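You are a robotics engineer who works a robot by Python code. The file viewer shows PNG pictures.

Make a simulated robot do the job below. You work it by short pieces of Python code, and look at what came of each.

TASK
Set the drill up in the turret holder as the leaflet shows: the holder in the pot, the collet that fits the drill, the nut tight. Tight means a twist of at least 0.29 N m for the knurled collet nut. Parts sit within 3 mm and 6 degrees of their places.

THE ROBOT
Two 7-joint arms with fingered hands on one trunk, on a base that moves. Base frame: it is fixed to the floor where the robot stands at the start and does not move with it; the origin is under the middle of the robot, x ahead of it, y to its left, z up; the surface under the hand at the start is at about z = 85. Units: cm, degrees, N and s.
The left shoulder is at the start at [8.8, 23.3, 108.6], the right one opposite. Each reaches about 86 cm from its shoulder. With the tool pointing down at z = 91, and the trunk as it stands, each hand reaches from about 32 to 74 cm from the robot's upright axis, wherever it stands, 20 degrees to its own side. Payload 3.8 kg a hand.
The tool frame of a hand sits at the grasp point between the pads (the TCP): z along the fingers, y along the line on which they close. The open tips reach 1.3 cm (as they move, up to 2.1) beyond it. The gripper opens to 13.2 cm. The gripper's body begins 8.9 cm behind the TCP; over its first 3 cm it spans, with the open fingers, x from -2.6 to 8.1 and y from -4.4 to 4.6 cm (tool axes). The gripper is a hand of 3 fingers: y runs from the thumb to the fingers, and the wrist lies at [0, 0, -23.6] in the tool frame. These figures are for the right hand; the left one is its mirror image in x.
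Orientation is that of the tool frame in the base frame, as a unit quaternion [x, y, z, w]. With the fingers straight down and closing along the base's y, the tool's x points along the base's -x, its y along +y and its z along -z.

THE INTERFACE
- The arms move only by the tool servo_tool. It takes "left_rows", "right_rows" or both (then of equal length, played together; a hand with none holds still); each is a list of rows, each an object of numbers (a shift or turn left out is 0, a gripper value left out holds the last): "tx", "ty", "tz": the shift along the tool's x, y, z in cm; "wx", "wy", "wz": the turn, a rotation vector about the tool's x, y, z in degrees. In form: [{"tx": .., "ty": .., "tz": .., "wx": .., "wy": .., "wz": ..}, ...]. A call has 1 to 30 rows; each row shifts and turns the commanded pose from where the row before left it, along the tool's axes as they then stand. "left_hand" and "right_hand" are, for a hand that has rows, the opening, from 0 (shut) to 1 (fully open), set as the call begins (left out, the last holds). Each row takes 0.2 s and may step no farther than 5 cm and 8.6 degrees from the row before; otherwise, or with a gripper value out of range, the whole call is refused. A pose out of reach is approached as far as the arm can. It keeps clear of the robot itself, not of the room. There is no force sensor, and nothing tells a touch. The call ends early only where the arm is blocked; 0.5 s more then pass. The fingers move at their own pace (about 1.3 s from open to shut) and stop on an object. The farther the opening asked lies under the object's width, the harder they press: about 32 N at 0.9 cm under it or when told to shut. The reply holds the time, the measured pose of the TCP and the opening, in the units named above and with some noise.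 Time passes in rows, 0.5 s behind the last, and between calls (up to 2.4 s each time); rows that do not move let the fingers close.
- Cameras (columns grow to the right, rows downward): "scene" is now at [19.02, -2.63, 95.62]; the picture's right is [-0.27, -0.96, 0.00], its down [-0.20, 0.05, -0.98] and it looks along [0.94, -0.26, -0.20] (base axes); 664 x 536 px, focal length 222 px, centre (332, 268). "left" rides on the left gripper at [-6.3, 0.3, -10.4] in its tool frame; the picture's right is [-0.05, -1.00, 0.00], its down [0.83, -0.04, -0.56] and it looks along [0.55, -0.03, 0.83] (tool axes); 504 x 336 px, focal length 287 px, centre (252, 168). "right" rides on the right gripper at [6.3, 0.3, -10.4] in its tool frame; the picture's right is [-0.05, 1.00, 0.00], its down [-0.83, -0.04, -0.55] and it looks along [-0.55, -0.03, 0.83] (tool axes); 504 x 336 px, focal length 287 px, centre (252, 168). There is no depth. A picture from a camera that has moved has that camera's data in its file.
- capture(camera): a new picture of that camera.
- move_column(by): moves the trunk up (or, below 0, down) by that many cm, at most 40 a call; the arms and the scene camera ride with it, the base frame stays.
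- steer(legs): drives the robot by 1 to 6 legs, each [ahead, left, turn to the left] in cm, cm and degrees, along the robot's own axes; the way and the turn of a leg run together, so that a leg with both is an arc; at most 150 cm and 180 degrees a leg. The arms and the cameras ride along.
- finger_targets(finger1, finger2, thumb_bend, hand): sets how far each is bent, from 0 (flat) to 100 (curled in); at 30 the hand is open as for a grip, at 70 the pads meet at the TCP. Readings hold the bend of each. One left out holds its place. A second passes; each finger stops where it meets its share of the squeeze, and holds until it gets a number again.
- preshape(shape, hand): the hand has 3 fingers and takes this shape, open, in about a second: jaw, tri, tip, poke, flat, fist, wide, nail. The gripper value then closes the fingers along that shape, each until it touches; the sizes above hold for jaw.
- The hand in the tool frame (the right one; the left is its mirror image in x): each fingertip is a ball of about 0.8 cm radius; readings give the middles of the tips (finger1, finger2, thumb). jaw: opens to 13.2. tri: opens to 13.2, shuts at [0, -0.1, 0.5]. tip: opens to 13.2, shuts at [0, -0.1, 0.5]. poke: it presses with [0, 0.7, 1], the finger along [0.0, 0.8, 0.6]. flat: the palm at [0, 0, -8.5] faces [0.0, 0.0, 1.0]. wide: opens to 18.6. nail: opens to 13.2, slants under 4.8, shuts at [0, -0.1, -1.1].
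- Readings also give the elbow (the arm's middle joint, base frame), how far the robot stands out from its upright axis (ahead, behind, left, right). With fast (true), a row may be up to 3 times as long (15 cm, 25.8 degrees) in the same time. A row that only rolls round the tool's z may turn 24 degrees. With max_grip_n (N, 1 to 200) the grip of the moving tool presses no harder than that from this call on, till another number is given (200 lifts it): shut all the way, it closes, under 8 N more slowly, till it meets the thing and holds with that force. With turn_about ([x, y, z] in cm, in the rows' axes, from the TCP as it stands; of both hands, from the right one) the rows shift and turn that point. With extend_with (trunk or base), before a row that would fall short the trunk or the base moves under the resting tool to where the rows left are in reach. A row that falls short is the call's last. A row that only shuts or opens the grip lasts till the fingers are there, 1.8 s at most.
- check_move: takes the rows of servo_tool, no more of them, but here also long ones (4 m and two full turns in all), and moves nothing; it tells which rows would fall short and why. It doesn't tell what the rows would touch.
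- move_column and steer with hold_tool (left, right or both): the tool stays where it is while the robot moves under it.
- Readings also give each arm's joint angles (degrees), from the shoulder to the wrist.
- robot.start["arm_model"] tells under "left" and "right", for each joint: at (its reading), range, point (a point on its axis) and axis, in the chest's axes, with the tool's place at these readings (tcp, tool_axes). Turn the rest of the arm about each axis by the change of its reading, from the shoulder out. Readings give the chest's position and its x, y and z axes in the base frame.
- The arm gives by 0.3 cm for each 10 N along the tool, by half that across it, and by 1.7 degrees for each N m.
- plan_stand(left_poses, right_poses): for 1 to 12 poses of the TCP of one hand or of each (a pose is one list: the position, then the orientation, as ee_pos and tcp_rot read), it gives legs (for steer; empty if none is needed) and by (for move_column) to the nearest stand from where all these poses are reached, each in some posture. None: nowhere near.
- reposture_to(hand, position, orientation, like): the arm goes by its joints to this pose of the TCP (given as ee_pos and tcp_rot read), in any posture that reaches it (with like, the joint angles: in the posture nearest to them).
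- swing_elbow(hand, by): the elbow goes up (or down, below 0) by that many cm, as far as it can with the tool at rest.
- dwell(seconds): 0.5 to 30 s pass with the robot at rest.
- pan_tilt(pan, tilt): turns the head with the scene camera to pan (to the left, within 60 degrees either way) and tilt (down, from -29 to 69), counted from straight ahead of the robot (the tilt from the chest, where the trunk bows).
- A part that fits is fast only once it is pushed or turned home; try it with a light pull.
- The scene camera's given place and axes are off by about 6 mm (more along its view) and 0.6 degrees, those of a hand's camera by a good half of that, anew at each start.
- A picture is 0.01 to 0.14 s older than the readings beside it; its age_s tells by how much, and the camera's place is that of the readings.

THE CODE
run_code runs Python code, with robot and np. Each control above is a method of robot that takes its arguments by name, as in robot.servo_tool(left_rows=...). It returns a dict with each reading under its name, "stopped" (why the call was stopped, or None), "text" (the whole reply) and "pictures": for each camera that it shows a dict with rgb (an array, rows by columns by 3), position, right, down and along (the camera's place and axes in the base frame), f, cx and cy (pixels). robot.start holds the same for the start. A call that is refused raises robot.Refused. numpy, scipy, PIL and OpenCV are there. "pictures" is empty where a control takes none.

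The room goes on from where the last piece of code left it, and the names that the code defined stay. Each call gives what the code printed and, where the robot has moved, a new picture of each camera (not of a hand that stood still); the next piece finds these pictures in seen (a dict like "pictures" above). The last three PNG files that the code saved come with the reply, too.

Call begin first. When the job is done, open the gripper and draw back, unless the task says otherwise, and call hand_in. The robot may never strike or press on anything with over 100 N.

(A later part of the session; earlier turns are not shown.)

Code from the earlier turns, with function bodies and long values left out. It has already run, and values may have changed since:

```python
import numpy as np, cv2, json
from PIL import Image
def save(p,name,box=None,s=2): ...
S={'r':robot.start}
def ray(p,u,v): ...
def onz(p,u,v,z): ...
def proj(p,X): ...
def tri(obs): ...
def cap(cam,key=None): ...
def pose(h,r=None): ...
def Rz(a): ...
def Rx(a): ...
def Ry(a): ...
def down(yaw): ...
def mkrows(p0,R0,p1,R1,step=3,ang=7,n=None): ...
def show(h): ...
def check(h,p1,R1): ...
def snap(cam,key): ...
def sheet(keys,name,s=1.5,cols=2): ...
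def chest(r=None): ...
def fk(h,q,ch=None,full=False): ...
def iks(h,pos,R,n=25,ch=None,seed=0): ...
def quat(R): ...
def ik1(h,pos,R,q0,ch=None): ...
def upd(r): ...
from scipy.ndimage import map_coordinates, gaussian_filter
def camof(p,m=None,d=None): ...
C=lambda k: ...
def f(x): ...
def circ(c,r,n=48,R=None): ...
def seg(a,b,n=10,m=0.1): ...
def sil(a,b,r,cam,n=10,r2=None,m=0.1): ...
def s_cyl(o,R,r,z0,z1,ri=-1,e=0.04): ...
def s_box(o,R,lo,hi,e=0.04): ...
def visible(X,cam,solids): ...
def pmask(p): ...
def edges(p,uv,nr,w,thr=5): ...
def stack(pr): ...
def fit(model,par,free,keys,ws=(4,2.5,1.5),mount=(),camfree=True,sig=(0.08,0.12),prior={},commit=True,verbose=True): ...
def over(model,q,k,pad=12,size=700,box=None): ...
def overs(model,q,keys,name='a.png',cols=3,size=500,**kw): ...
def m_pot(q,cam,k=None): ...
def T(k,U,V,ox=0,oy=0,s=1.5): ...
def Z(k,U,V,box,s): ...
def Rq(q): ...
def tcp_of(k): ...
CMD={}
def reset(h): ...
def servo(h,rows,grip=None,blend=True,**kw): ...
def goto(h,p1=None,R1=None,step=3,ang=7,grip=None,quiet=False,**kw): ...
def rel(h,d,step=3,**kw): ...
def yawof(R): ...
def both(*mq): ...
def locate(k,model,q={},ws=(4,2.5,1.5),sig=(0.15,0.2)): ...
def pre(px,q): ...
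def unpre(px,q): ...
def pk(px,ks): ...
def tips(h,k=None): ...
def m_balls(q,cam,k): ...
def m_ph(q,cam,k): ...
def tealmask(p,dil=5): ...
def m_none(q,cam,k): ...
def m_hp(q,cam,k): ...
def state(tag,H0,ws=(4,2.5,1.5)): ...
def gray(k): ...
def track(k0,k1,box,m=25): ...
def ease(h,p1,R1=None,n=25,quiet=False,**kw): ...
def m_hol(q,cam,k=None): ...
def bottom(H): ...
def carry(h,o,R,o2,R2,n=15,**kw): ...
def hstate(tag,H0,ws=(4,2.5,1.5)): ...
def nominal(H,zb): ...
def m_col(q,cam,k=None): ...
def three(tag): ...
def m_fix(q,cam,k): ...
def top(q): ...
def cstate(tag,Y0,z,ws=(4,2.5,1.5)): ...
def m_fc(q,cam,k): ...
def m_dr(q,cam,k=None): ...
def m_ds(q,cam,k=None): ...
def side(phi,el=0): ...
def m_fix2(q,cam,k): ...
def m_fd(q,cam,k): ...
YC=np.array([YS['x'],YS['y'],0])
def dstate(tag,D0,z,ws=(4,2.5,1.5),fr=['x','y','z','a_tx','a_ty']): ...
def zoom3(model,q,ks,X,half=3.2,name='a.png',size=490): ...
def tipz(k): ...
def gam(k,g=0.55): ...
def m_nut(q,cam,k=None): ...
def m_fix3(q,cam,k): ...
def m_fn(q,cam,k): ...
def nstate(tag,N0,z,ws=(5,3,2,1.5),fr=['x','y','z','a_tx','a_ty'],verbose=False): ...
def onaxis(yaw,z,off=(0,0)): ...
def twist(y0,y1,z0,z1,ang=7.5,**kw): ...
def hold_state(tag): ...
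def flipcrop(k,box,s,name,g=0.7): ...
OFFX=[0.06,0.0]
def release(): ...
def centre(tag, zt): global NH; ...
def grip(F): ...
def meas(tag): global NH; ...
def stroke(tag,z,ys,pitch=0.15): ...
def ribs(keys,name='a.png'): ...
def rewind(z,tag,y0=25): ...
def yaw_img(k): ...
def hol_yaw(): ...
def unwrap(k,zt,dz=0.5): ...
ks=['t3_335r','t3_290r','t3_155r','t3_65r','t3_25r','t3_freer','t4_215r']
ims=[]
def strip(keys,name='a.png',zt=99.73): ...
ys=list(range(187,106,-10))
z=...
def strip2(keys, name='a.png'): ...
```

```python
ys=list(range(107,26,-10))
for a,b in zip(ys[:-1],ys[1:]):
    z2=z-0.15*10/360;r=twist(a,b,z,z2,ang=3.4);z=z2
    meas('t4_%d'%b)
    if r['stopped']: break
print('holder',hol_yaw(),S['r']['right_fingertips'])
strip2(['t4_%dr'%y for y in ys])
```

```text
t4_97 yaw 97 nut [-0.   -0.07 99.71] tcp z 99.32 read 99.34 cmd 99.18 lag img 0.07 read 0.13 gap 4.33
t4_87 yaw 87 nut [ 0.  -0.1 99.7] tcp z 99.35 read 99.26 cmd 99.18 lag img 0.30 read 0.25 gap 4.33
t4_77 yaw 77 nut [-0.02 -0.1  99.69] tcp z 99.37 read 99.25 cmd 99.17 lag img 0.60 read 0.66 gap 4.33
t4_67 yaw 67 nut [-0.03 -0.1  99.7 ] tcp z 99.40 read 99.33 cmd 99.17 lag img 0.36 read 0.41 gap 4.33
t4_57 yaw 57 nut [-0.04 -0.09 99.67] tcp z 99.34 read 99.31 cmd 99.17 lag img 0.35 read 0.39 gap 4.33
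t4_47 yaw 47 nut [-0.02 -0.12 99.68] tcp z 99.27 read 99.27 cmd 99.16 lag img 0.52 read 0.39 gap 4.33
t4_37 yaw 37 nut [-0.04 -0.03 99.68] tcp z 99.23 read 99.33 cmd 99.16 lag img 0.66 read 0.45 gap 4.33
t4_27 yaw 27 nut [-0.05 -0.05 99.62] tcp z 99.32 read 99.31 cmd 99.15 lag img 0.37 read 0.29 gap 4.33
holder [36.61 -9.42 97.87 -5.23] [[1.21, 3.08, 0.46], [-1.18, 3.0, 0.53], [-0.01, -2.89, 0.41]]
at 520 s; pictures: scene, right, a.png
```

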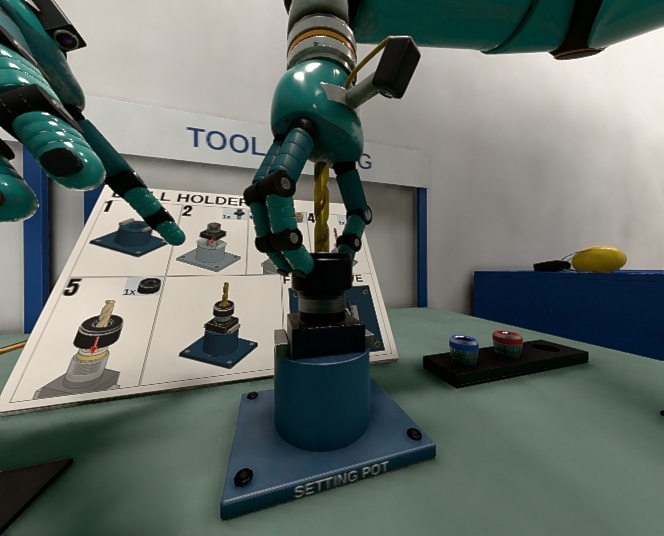

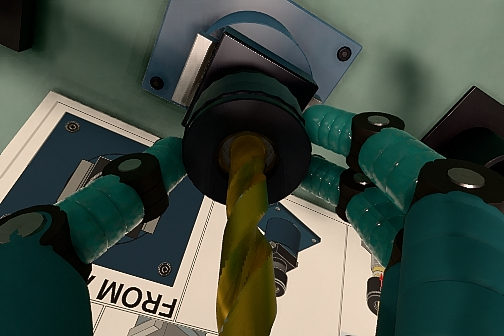

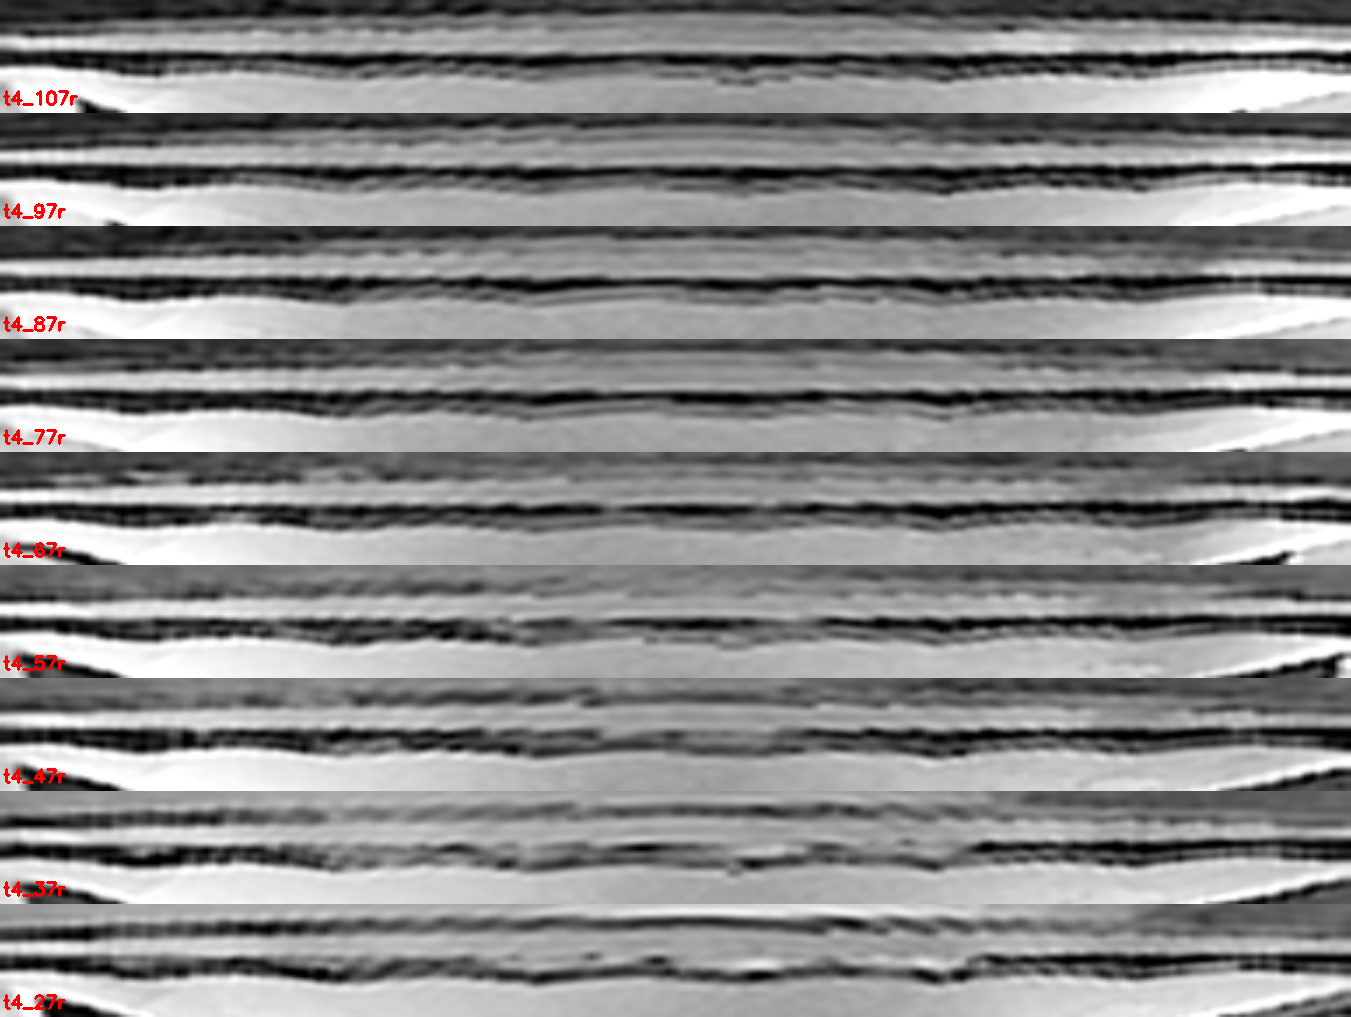

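```python
def lagr(): return (yawof(pose('right')[1])-yawof(CMD['right'][1])+180)%360-180
release();meas('t4_free')
twist(27,335,z+0.02,99.12,ang=8.4);e=centre('t5c',99.17);print('lag',lagr())
if abs(e[2])>0.12: CMD['right'][0][2]-=e[2]*0.8
z=99.17;ease('right',onaxis(335,z,OFFX),down(335),n=4,blend=False,quiet=True)
grip(16);r=servo('right',[{}]*6,grip=0.0,max_grip_n=200,blend=False);upd(robot.dwell(seconds=1));meas('t5_335')
done=[335]
for b in range(325,244,-10):
    z2=z-0.15*10/360;r=twist(done[-1],b,z,z2,ang=3.4);z=z2;done.append(b)
    meas('t5_%d'%b)
    if r['stopped'] or lagr()>1.1: break
print('holder',hol_yaw(),S['r']['right_fingertips'])
strip2(['t5_%dr'%y for y in done])
```

```text
t4_free yaw 27 nut [-0.04 -0.06 99.6 ] tcp z 99.40 read 99.33 cmd 99.15 lag img 0.38 read 0.41 gap 7.1
t5c err [ 0.159  0.092 -0.239] reading [-0.163 -0.356 99.29 ] cmd [ 0.033 -0.175 99.12 ]
lag 0.29032222538631913
grip 4.48 [[1.12, 3.1, 0.5], [-1.16, 3.1, 0.47], [0.03, -3.12, 0.39]]
t5_335 yaw 335 nut [ 0.   -0.06 99.63] tcp z 99.26 read 99.38 cmd 99.17 lag img 0.07 read 0.04 gap 4.38
t5_325 yaw 325 nut [-0.05 -0.05 99.63] tcp z 99.32 read 99.38 cmd 99.17 lag img 0.52 read 0.34 gap 4.39
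t5_315 yaw 315 nut [-0.02 -0.05 99.64] tcp z 99.28 read 99.27 cmd 99.16 lag img 0.59 read 0.44 gap 4.38
t5_305 yaw 305 nut [ 0.   -0.06 99.63] tcp z 99.38 read 99.30 cmd 99.16 lag img 0.39 read 0.38 gap 4.38
t5_295 yaw 295 nut [-0.01 -0.06 99.63] tcp z 99.28 read 99.14 cmd 99.15 lag img 0.40 read 0.32 gap 4.38
t5_285 yaw 285 nut [-0.03 -0.07 99.63] tcp z 99.30 read 99.14 cmd 99.15 lag img 0.08 read 0.11 gap 4.34
t5_275 yaw 275 nut [-0.04 -0.09 99.63] tcp z 99.53 read 99.13 cmd 99.15 lag img -0.12 read -0.06 gap 4.34
t5_265 yaw 265 nut [-0.04 -0.07 99.63] tcp z 99.34 read 99.29 cmd 99.14 lag img 0.39 read 0.38 gap 4.34
t5_255 yaw 255 nut [-0.02 -0.05 99.62] tcp z 99.37 read 99.29 cmd 99.14 lag img -0.14 read 0.05 gap 4.39
t5_245 yaw 245 nut [-0.01 -0.09 99.6 ] tcp z 99.35 read 99.20 cmd 99.13 lag img -0.10 read -0.07 gap 4.35
holder [36.66 -9.36 97.84 -4.5 ] [[1.14, 2.97, 0.52], [-1.16, 3.1, 0.47], [0.0, -3.0, 0.37]]
at 547 s; pictures: scene, right, a.png
```

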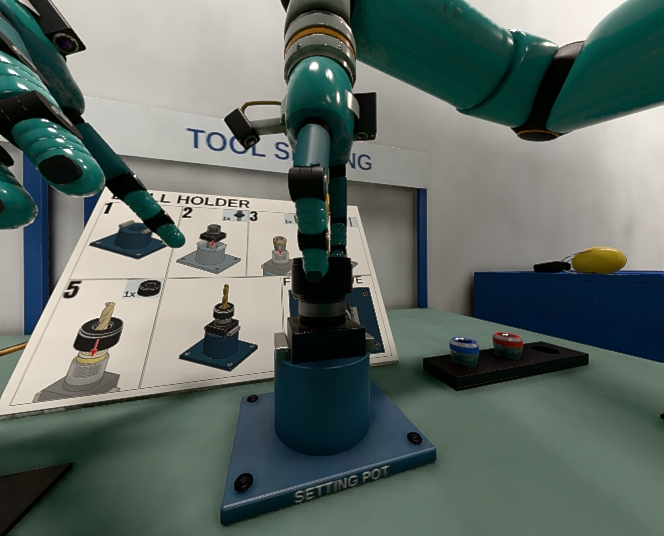

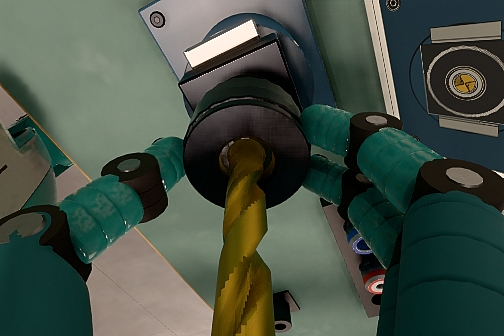

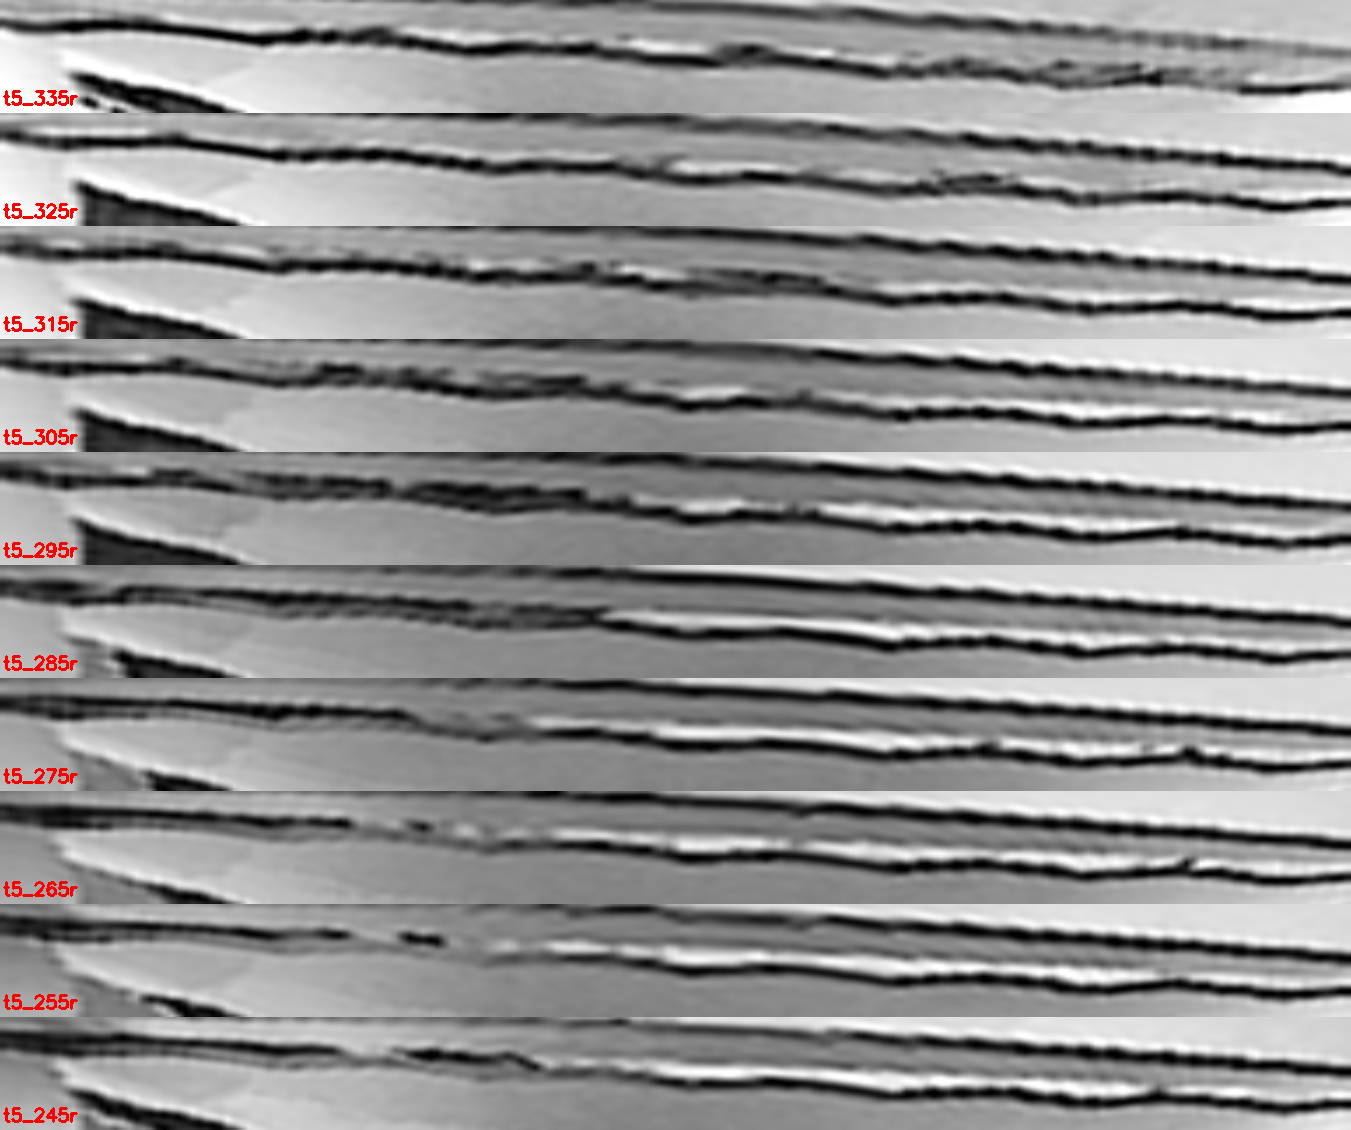

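```python
done=[245]
for b in range(235,154,-10):
    z2=z-0.15*10/360;r=twist(done[-1],b,z,z2,ang=3.4);z=z2;done.append(b)
    meas('t5_%d'%b)
    if r['stopped'] or lagr()>1.1: break
print('holder',hol_yaw(),S['r']['right_fingertips'])
strip2(['t5_%dr'%y for y in done])
```

```text
t5_235 yaw 235 nut [-0.03 -0.06 99.61] tcp z 99.31 read 99.19 cmd 99.13 lag img 0.43 read 0.44 gap 4.35
t5_225 yaw 225 nut [-0.03 -0.02 99.62] tcp z 99.25 read 99.18 cmd 99.12 lag img 0.57 read 0.43 gap 4.35
t5_215 yaw 215 nut [ 0.02 -0.01 99.58] tcp z 99.36 read 99.28 cmd 99.12 lag img 0.48 read 0.38 gap 4.35
t5_205 yaw 205 nut [-0.03 -0.03 99.57] tcp z 99.33 read 99.27 cmd 99.12 lag img 0.34 read 0.29 gap 4.35
t5_195 yaw 195 nut [-0.02 -0.03 99.58] tcp z 99.24 read 99.27 cmd 99.11 lag img 0.39 read 0.29 gap 4.35
t5_185 yaw 185 nut [ 0.01 -0.05 99.57] tcp z 99.18 read 99.26 cmd 99.11 lag img 0.22 read 0.04 gap 4.35
t5_175 yaw 175 nut [ 0.   -0.04 99.6 ] tcp z 99.24 read 99.26 cmd 99.10 lag img 0.58 read 0.41 gap 4.35
t5_165 yaw 165 nut [ 0.   -0.07 99.55] tcp z 99.33 read 99.21 cmd 99.10 lag img 0.56 read 0.52 gap 4.35
t5_155 yaw 155 nut [ 0.03 -0.05 99.56] tcp z 99.23 read 99.20 cmd 99.10 lag img 0.61 read 0.51 gap 4.35
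holder [36.72 -9.44 97.76 -4.45] [[1.14, 2.97, 0.52], [-1.11, 2.96, 0.5], [-0.01, -3.01, 0.42]]
at 555 s; pictures: scene, right, a.png
```

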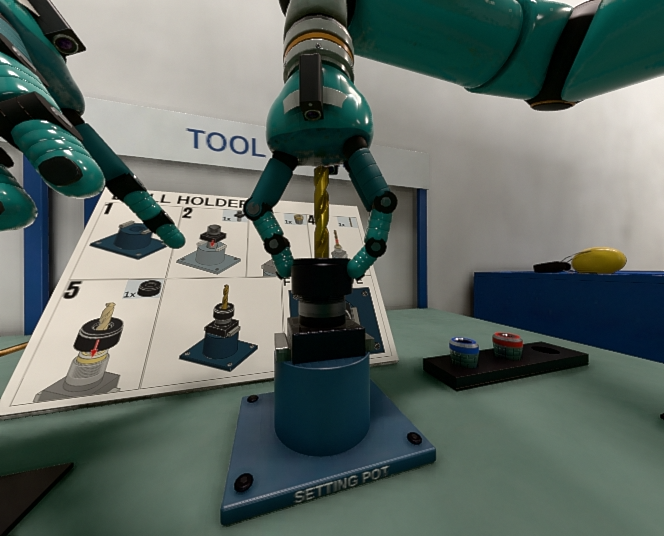

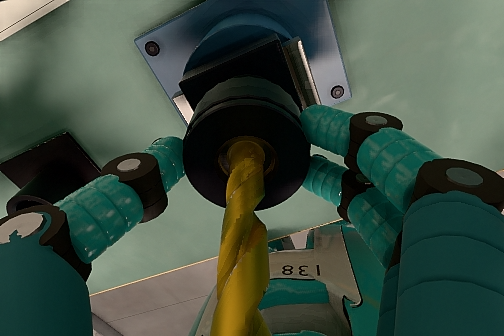

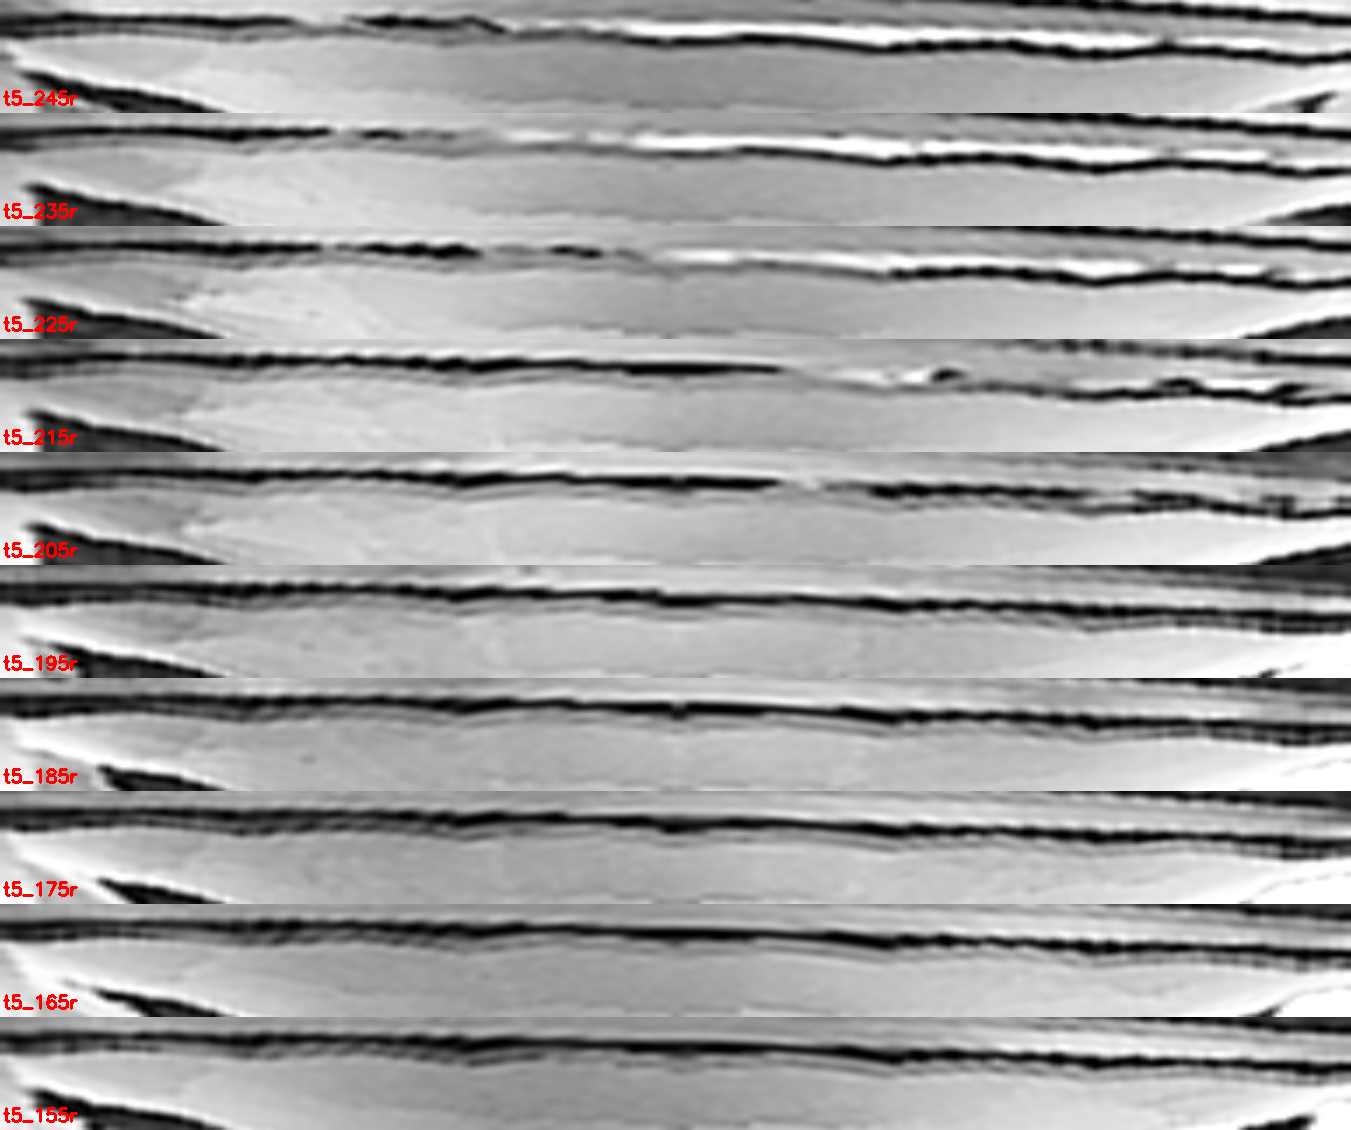

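```python
done=[155]
for b in range(145,24,-10):
    z2=z-0.15*10/360;r=twist(done[-1],b,z,z2,ang=3.4);z=z2;done.append(b)
    meas('t5_%d'%b)
    if r['stopped'] or lagr()>1.1: break
print('holder',hol_yaw(),S['r']['right_fingertips'])
strip2(['t5_%dr'%y for y in done])
```

```text
t5_145 yaw 145 nut [-0.01 -0.07 99.55] tcp z 99.25 read 99.20 cmd 99.09 lag img 0.54 read 0.56 gap 4.35
t5_135 yaw 135 nut [ 0.05 -0.09 99.56] tcp z 99.21 read 99.19 cmd 99.09 lag img 0.41 read 0.33 gap 4.35
t5_125 yaw 125 nut [ 0.02 -0.06 99.57] tcp z 99.19 read 99.19 cmd 99.08 lag img 0.28 read 0.13 gap 4.35
t5_115 yaw 115 nut [-0.02 -0.11 99.57] tcp z 99.21 read 99.19 cmd 99.08 lag img 0.51 read 0.32 gap 4.35
t5_105 yaw 105 nut [-0.02 -0.1  99.57] tcp z 99.23 read 99.13 cmd 99.07 lag img 0.55 read 0.37 gap 4.35
t5_95 yaw 95 nut [-0.01 -0.08 99.57] tcp z 99.32 read 99.15 cmd 99.07 lag img 0.40 read 0.51 gap 4.3
t5_85 yaw 85 nut [-0.01 -0.12 99.55] tcp z 99.28 read 99.13 cmd 99.07 lag img 0.52 read 0.54 gap 4.3
t5_75 yaw 75 nut [-0.02 -0.07 99.55] tcp z 99.31 read 99.23 cmd 99.06 lag img 0.37 read 0.30 gap 4.3
t5_65 yaw 65 nut [-0.02 -0.05 99.55] tcp z 99.32 read 99.24 cmd 99.06 lag img 0.50 read 0.66 gap 4.3
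t5_55 yaw 55 nut [-0.05 -0.06 99.52] tcp z 99.25 read 99.25 cmd 99.05 lag img 0.81 read 0.69 gap 4.3
t5_45 yaw 45 nut [-0.03 -0.05 99.54] tcp z 99.33 read 99.21 cmd 99.05 lag img 0.70 read 0.65 gap 4.3
t5_35 yaw 35 nut [-0.02 -0.04 99.51] tcp z 99.27 read 99.21 cmd 99.05 lag img 0.63 read 0.64 gap 4.3
t5_25 yaw 25 nut [-0.04 -0.03 99.52] tcp z 99.20 read 99.22 cmd 99.04 lag img 0.88 read 0.65 gap 4.34
holder [36.67 -9.36 97.88 -4.93] [[1.14, 2.97, 0.52], [-1.11, 2.96, 0.5], [-0.01, -3.01, 0.42]]
at 568 s; pictures: scene, right, a.png
```

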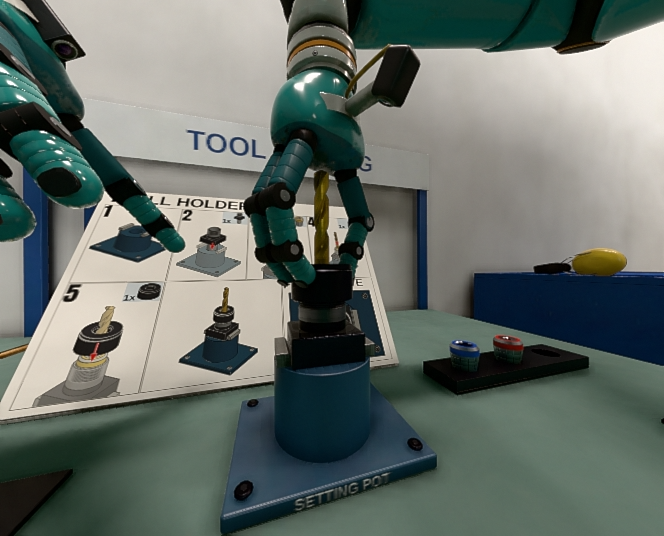

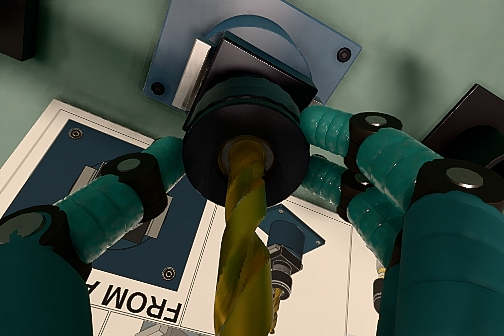

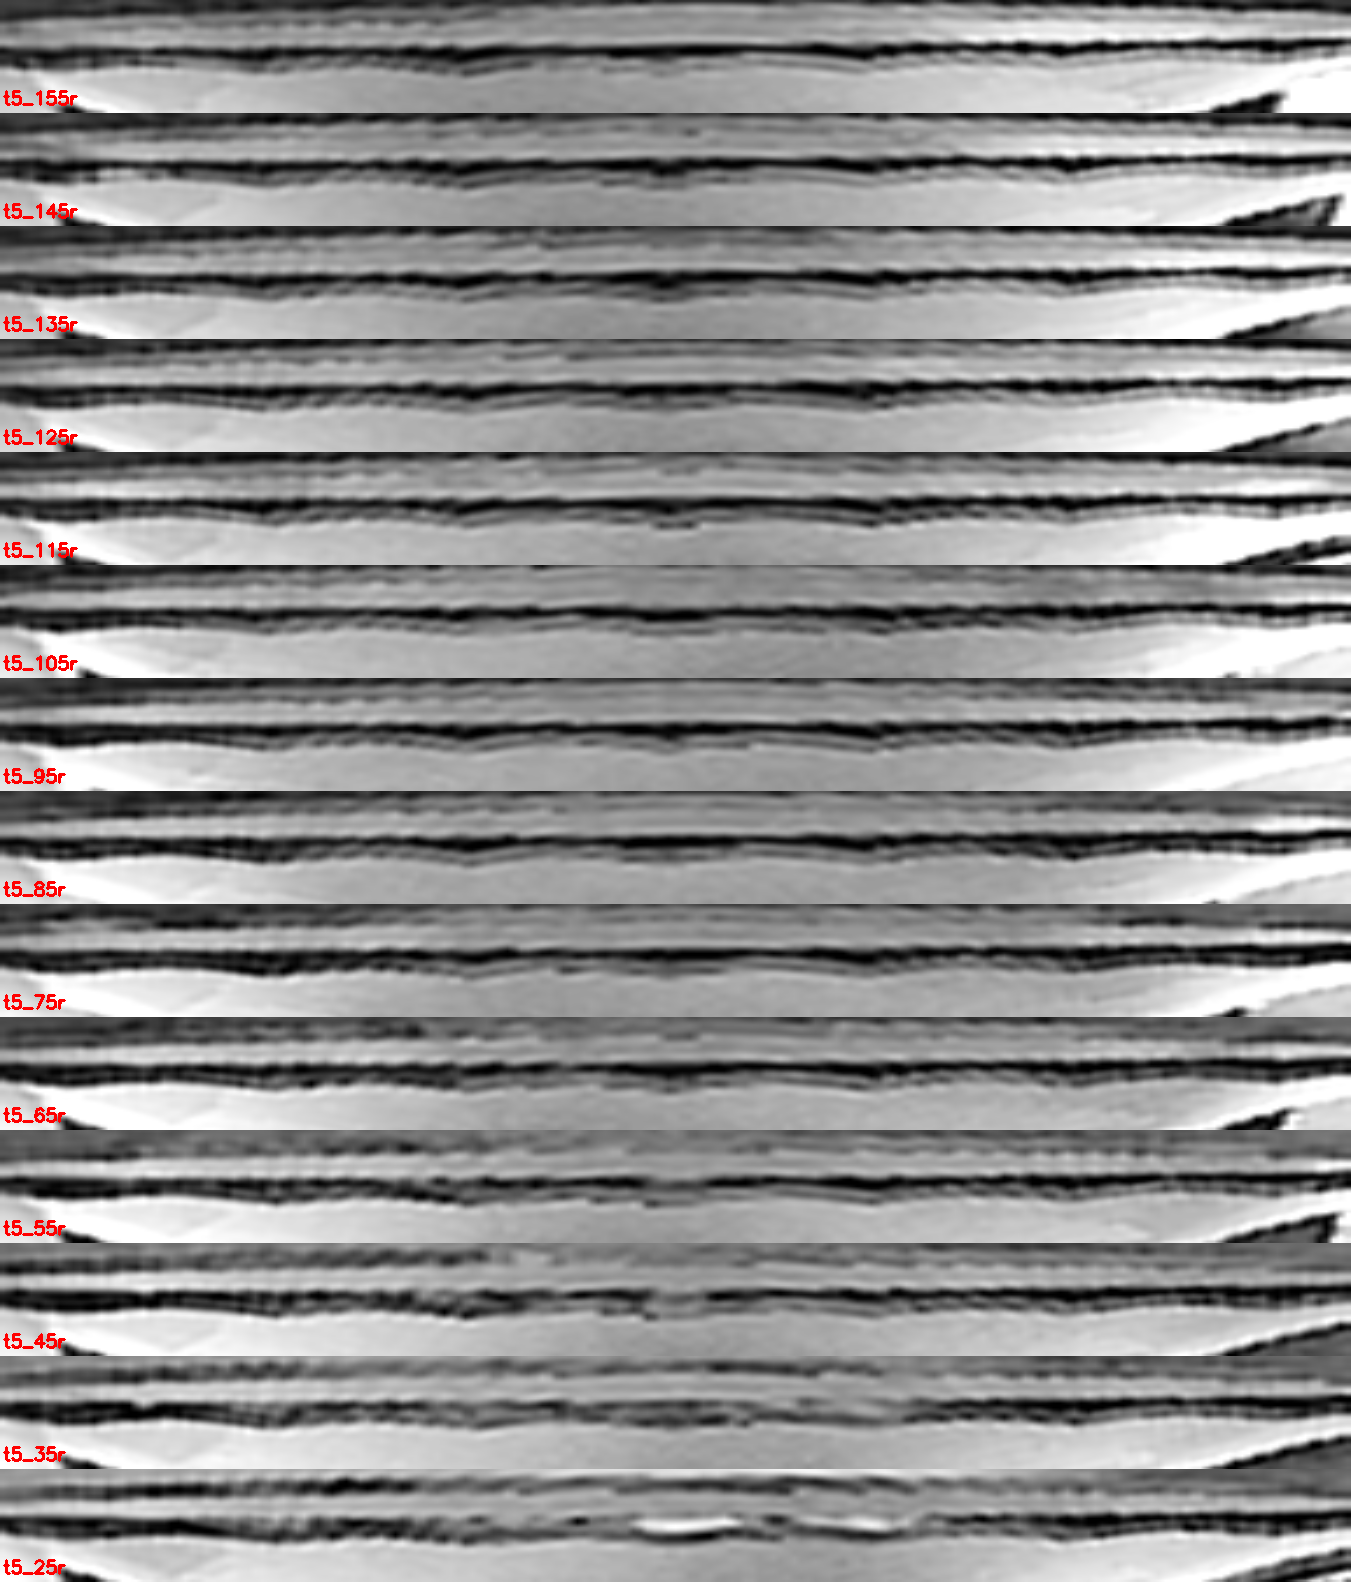

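```python
y1=yaw_img('t5_25r');release();meas('t5_free');print('spring-back',y1-yaw_img('t5_freer'))
twist(25,90,z+0.02,99.05,ang=8.4);meas('t5_f90');flipcrop('t5_f90l',(170,110,310,336),4.5,'a.png')
twist(90,335,99.05,99.05,ang=8.4);e=centre('t6c',99.12);print('lag',lagr())
save(gam('t6c',0.5),'b.png',(170,70,320,220),6)
```

```text
t5_free yaw 25 nut [-0.04 -0.04 99.53] tcp z 99.39 read 99.40 cmd 99.04 lag img 0.40 read 0.29 gap 7.05
spring-back 0.4286940535978907
t5_f90 yaw 90 nut [-0.02 -0.05 99.54] tcp z 99.37 read 99.19 cmd 99.05 lag img 0.49 read 0.49 gap 7.06
t6c err [ 0.134  0.067 -0.233] reading [ 0.047 -0.256 99.38 ] cmd [ 0.033 -0.175 99.05 ]
lag 0.7625837601309513
at 579 s; pictures: scene, right, a.png, b.png
```

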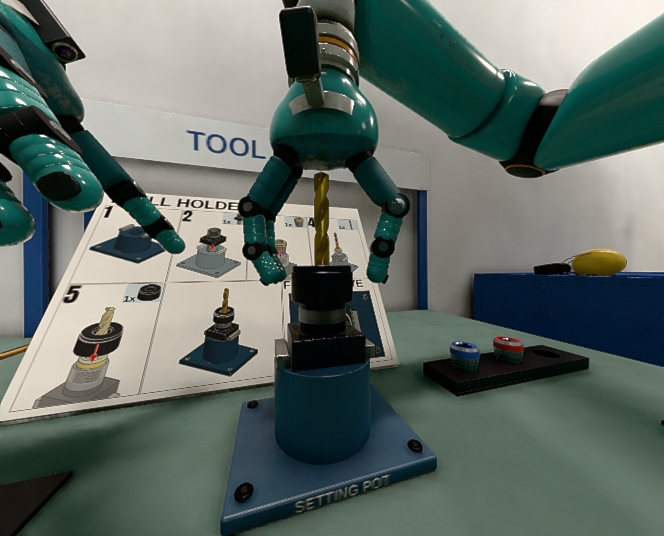

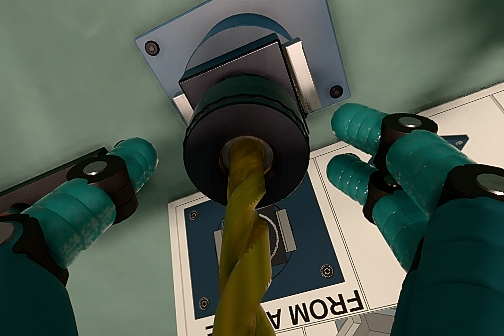

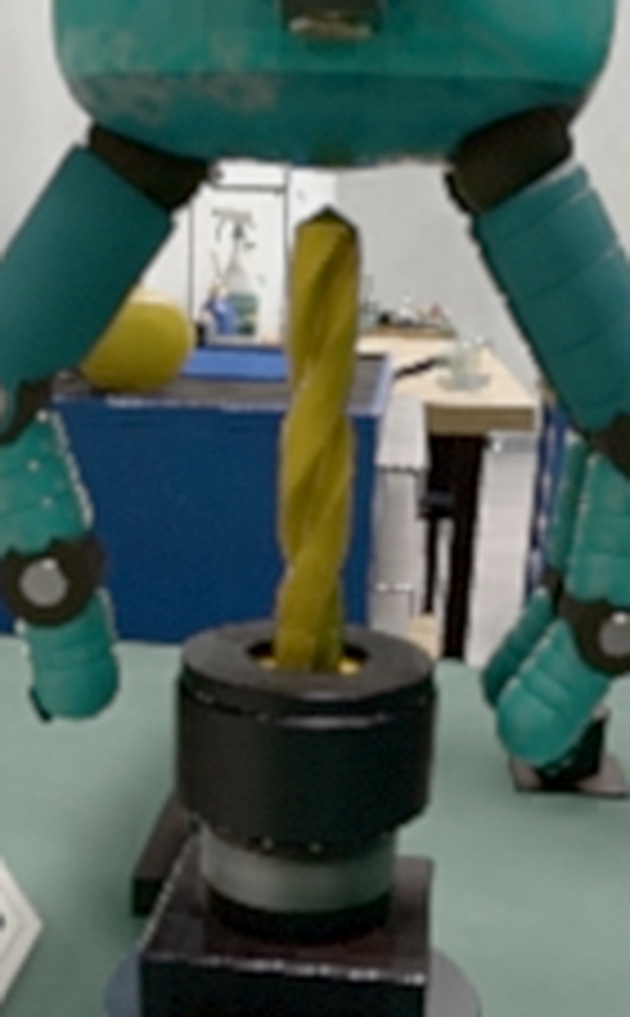

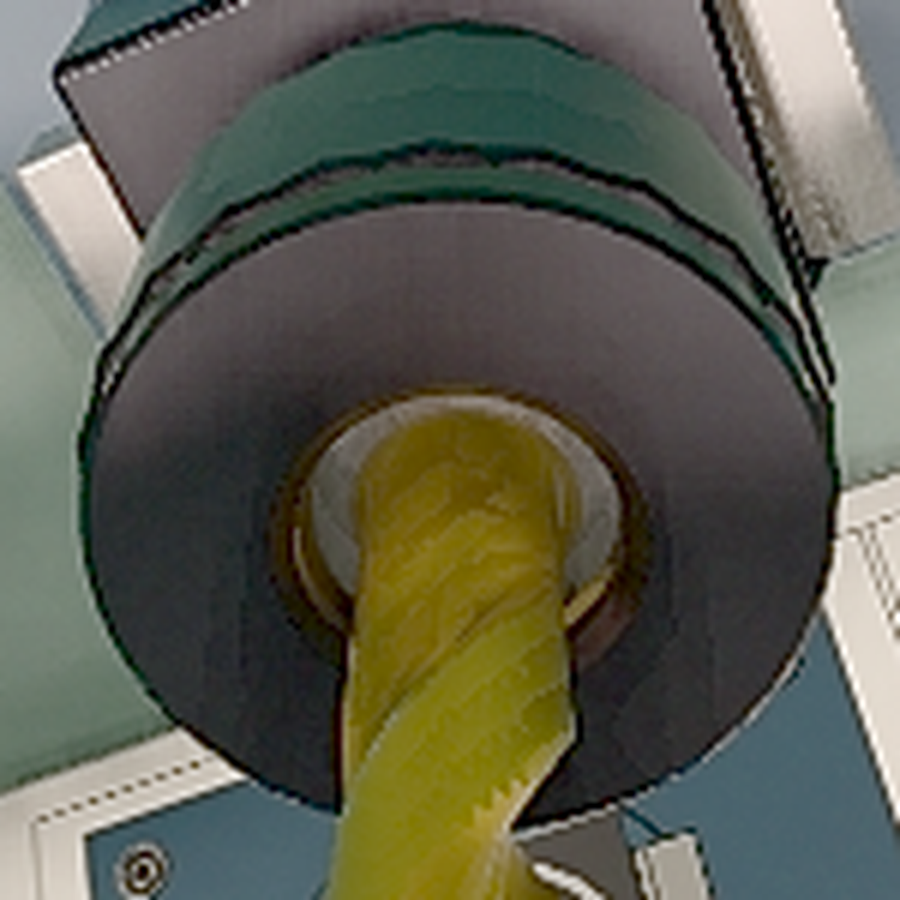

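```python
CMD['right'][1]=Rz(0.45)@CMD['right'][1]
CMD['right'][0]+=[-0.08,-0.04,0.26]
z=99.15;ease('right',onaxis(335,z,OFFX),down(335),n=4,blend=False,quiet=True);meas('t6_open')
grip(16);r=servo('right',[{}]*6,grip=0.0,max_grip_n=200,blend=False);upd(robot.dwell(seconds=1));meas('t6_335')
done=[335]
for b in range(325,244,-10):
    z2=z-0.15*10/360;r=twist(done[-1],b,z,z2,ang=3.4);z=z2;done.append(b)
    meas('t6_%d'%b)
    if r['stopped'] or lagr()>1.1: break
print('holder',hol_yaw(),S['r']['right_fingertips'])
strip2(['t6_%dr'%y for y in done])
```

```text
t6_open yaw 335 nut [-0.01 -0.02 99.51] tcp z 99.18 read 99.18 cmd 99.15 lag img 0.17 read 0.04 gap 7.1
grip 4.35 [[1.18, 3.01, 0.49], [-1.22, 3.0, 0.57], [-0.06, -2.98, 0.41]]
t6_335 yaw 335 nut [-0.01 -0.04 99.5 ] tcp z 99.15 read 99.18 cmd 99.15 lag img 0.07 read 0.04 gap 4.29
t6_325 yaw 325 nut [ 0.01 -0.03 99.49] tcp z 99.16 read 99.17 cmd 99.15 lag img 0.38 read 0.45 gap 4.29
t6_315 yaw 315 nut [-0.02 -0.05 99.51] tcp z 99.11 read 99.15 cmd 99.14 lag img 0.51 read 0.33 gap 4.29
t6_305 yaw 305 nut [-0.03 -0.05 99.51] tcp z 99.13 read 99.22 cmd 99.14 lag img 0.16 read 0.08 gap 4.29
t6_295 yaw 295 nut [ 0.02 -0.04 99.49] tcp z 99.11 read 99.23 cmd 99.13 lag img 0.09 read -0.09 gap 4.29
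t6_285 yaw 285 nut [ 0.01 -0.07 99.48] tcp z 99.12 read 99.24 cmd 99.13 lag img 0.20 read 0.11 gap 4.29
t6_275 yaw 275 nut [-0.02  0.01 99.5 ] tcp z 99.23 read 99.01 cmd 99.13 lag img 0.21 read 0.27 gap 4.29
t6_265 yaw 265 nut [-0.04 -0.04 99.52] tcp z 99.12 read 99.01 cmd 99.12 lag img 0.66 read 0.54 gap 4.29
t6_255 yaw 255 nut [ 0.01 -0.07 99.49] tcp z 99.24 read 99.02 cmd 99.12 lag img 0.86 read 0.78 gap 4.28
t6_245 yaw 245 nut [-0.03 -0.03 99.5 ] tcp z 99.10 read 99.08 cmd 99.11 lag img 0.37 read 0.35 gap 4.31
holder [36.69 -9.35 97.83 -4.82] [[1.23, 2.8, 0.52], [-1.22, 3.0, 0.57], [-0.01, -2.87, 0.34]]
at 594 s; pictures: scene, right, a.png
```

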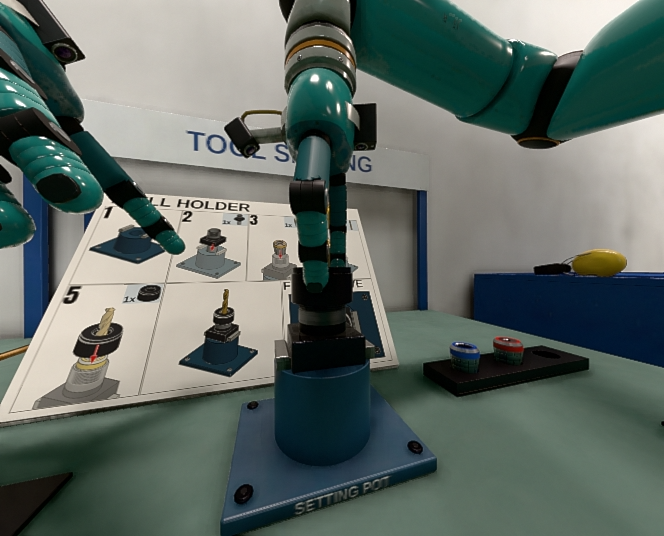

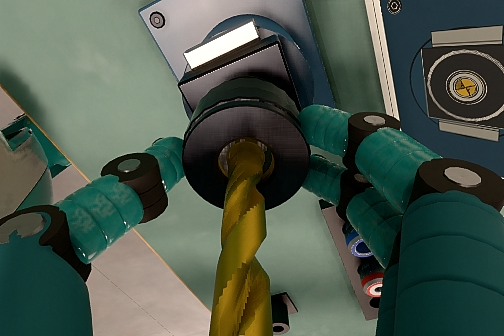

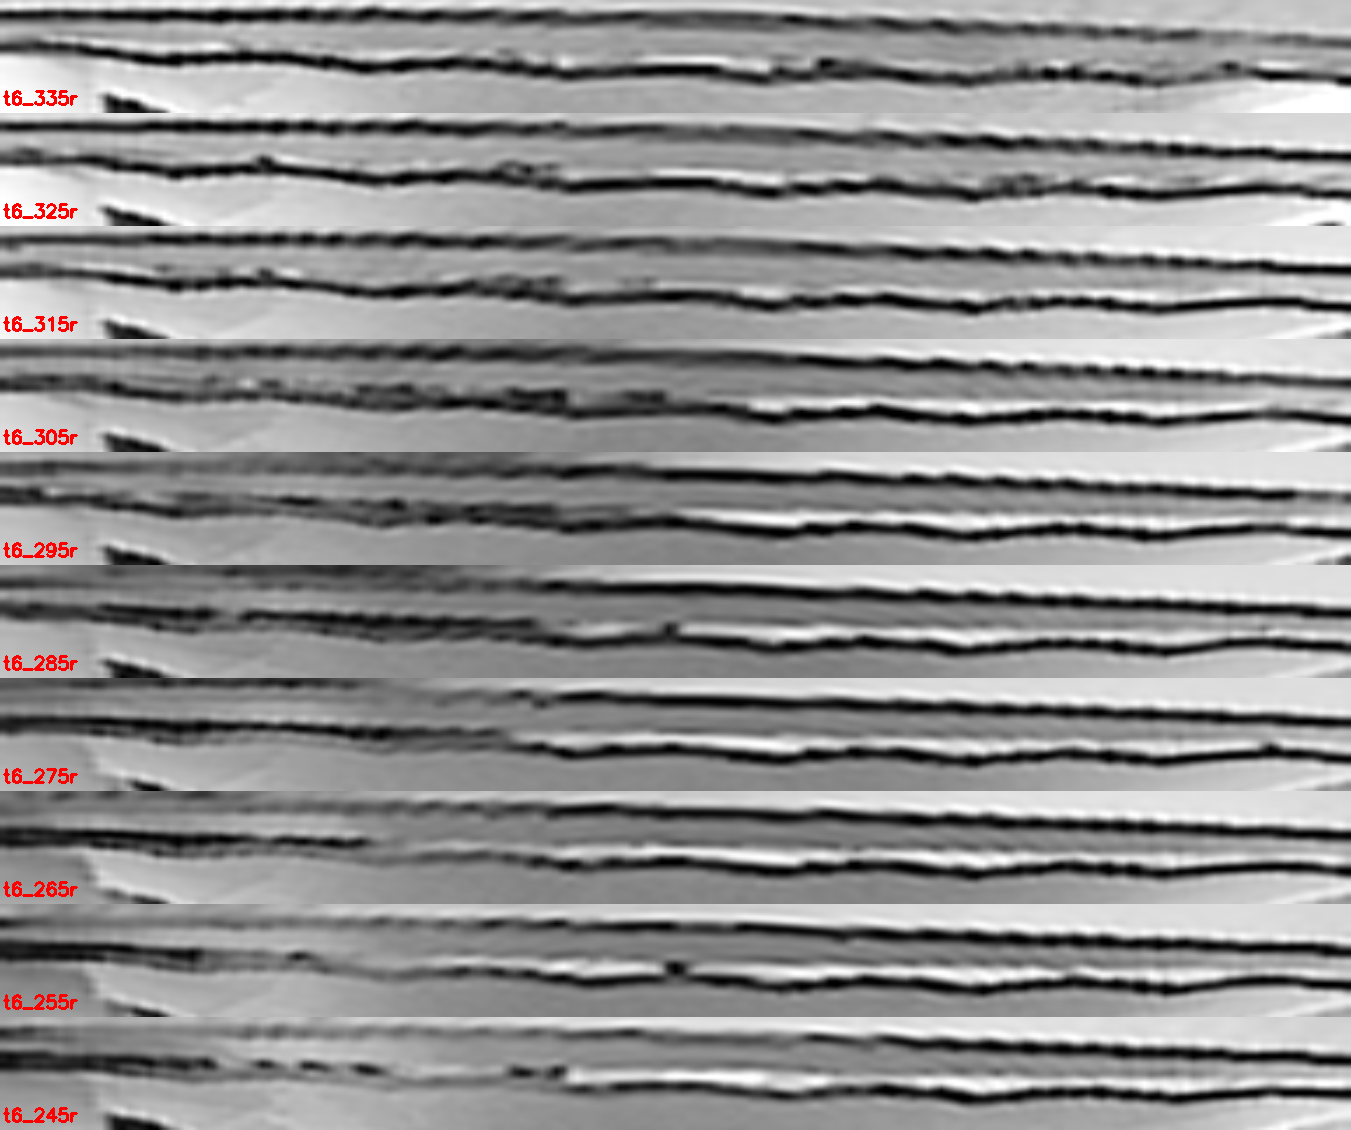

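```python
done=[245]
for b in range(239,190,-6):
    z2=z-0.15*6/360;r=twist(done[-1],b,z,z2,ang=2.1);z=z2;done.append(b)
    meas('t6_%d'%b)
    if r['stopped'] or lagr()>1.2: break
print('holder',hol_yaw(),S['r']['right_fingertips'])
strip2(['t6_%dr'%y for y in done])
```

```text
t6_239 yaw 239 nut [-0.02 -0.02 99.5 ] tcp z 99.10 read 99.08 cmd 99.11 lag img 0.97 read 1.00 gap 4.29
t6_233 yaw 233 nut [-0.02 -0.03 99.49] tcp z 99.16 read 99.11 cmd 99.11 lag img 0.73 read 0.75 gap 4.29
t6_227 yaw 227 nut [-0.04 -0.03 99.5 ] tcp z 99.16 read 99.10 cmd 99.11 lag img 1.24 read 1.26 gap 4.29
holder [36.71 -9.36 97.84 -5.07] [[1.23, 2.8, 0.52], [-1.22, 3.0, 0.57], [-0.01, -2.87, 0.34]]
at 597 s; pictures: scene, right, a.png
```

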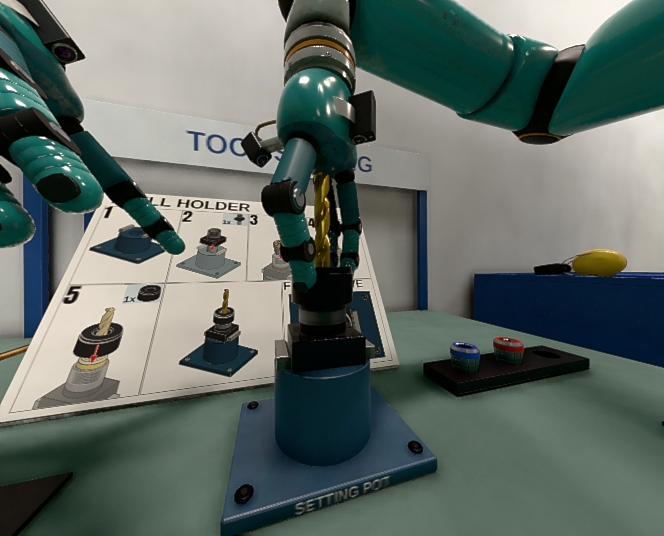

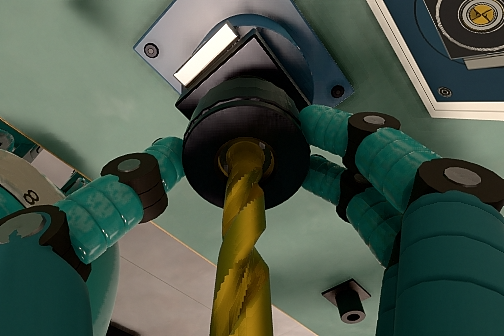

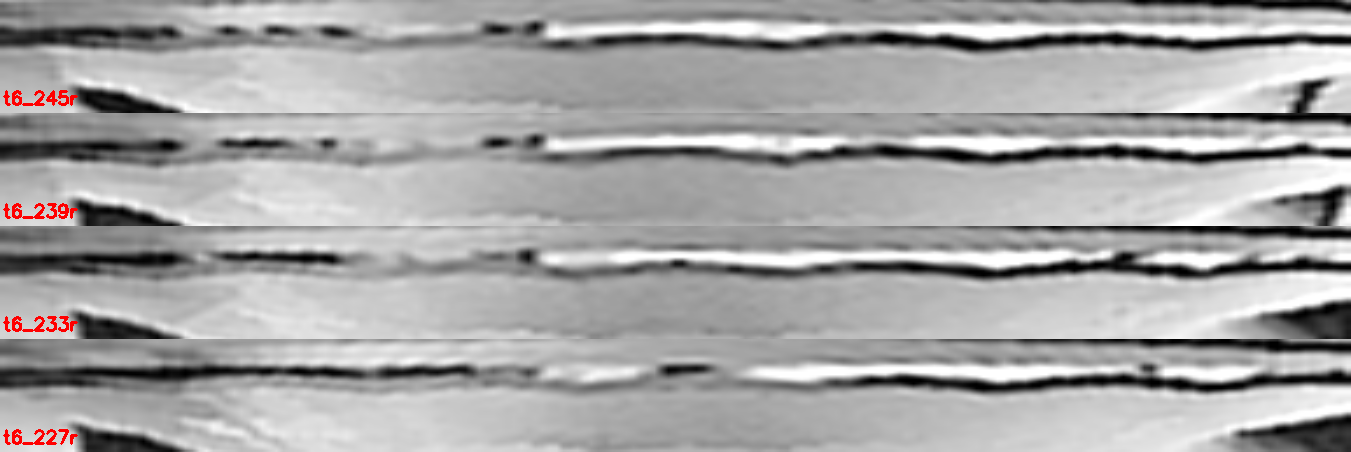

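```python
done=[227];L=[]
for b in [224,221,218,215]:
    r=twist(done[-1],b,z,z,ang=1.5);done.append(b)
    meas('t6_%d'%b);L.append(lagr())
    if r['stopped']: break
print('loaded lag',np.mean(L),'holder',hol_yaw(),S['r']['right_fingertips'])
strip2(['t6_%dr'%y for y in [245]+done])
```

```text
t6_224 yaw 224 nut [-0.04 -0.03 99.5 ] tcp z 99.15 read 99.09 cmd 99.11 lag img 1.27 read 1.18 gap 4.29
t6_221 yaw 221 nut [-0.02 -0.01 99.51] tcp z 99.14 read 99.11 cmd 99.11 lag img 1.13 read 1.09 gap 4.29
t6_218 yaw 218 nut [-0.01 -0.03 99.5 ] tcp z 99.17 read 99.11 cmd 99.11 lag img 1.52 read 1.52 gap 4.29
t6_215 yaw 215 nut [-0.03 -0.02 99.48] tcp z 99.13 read 99.10 cmd 99.11 lag img 1.23 read 1.11 gap 4.29
loaded lag 1.2234127051159405 holder [36.71 -9.34 97.84 -4.54] [[1.23, 2.8, 0.52], [-1.22, 3.0, 0.57], [-0.01, -2.87, 0.34]]
at 600 s; pictures: scene, right, a.png
```

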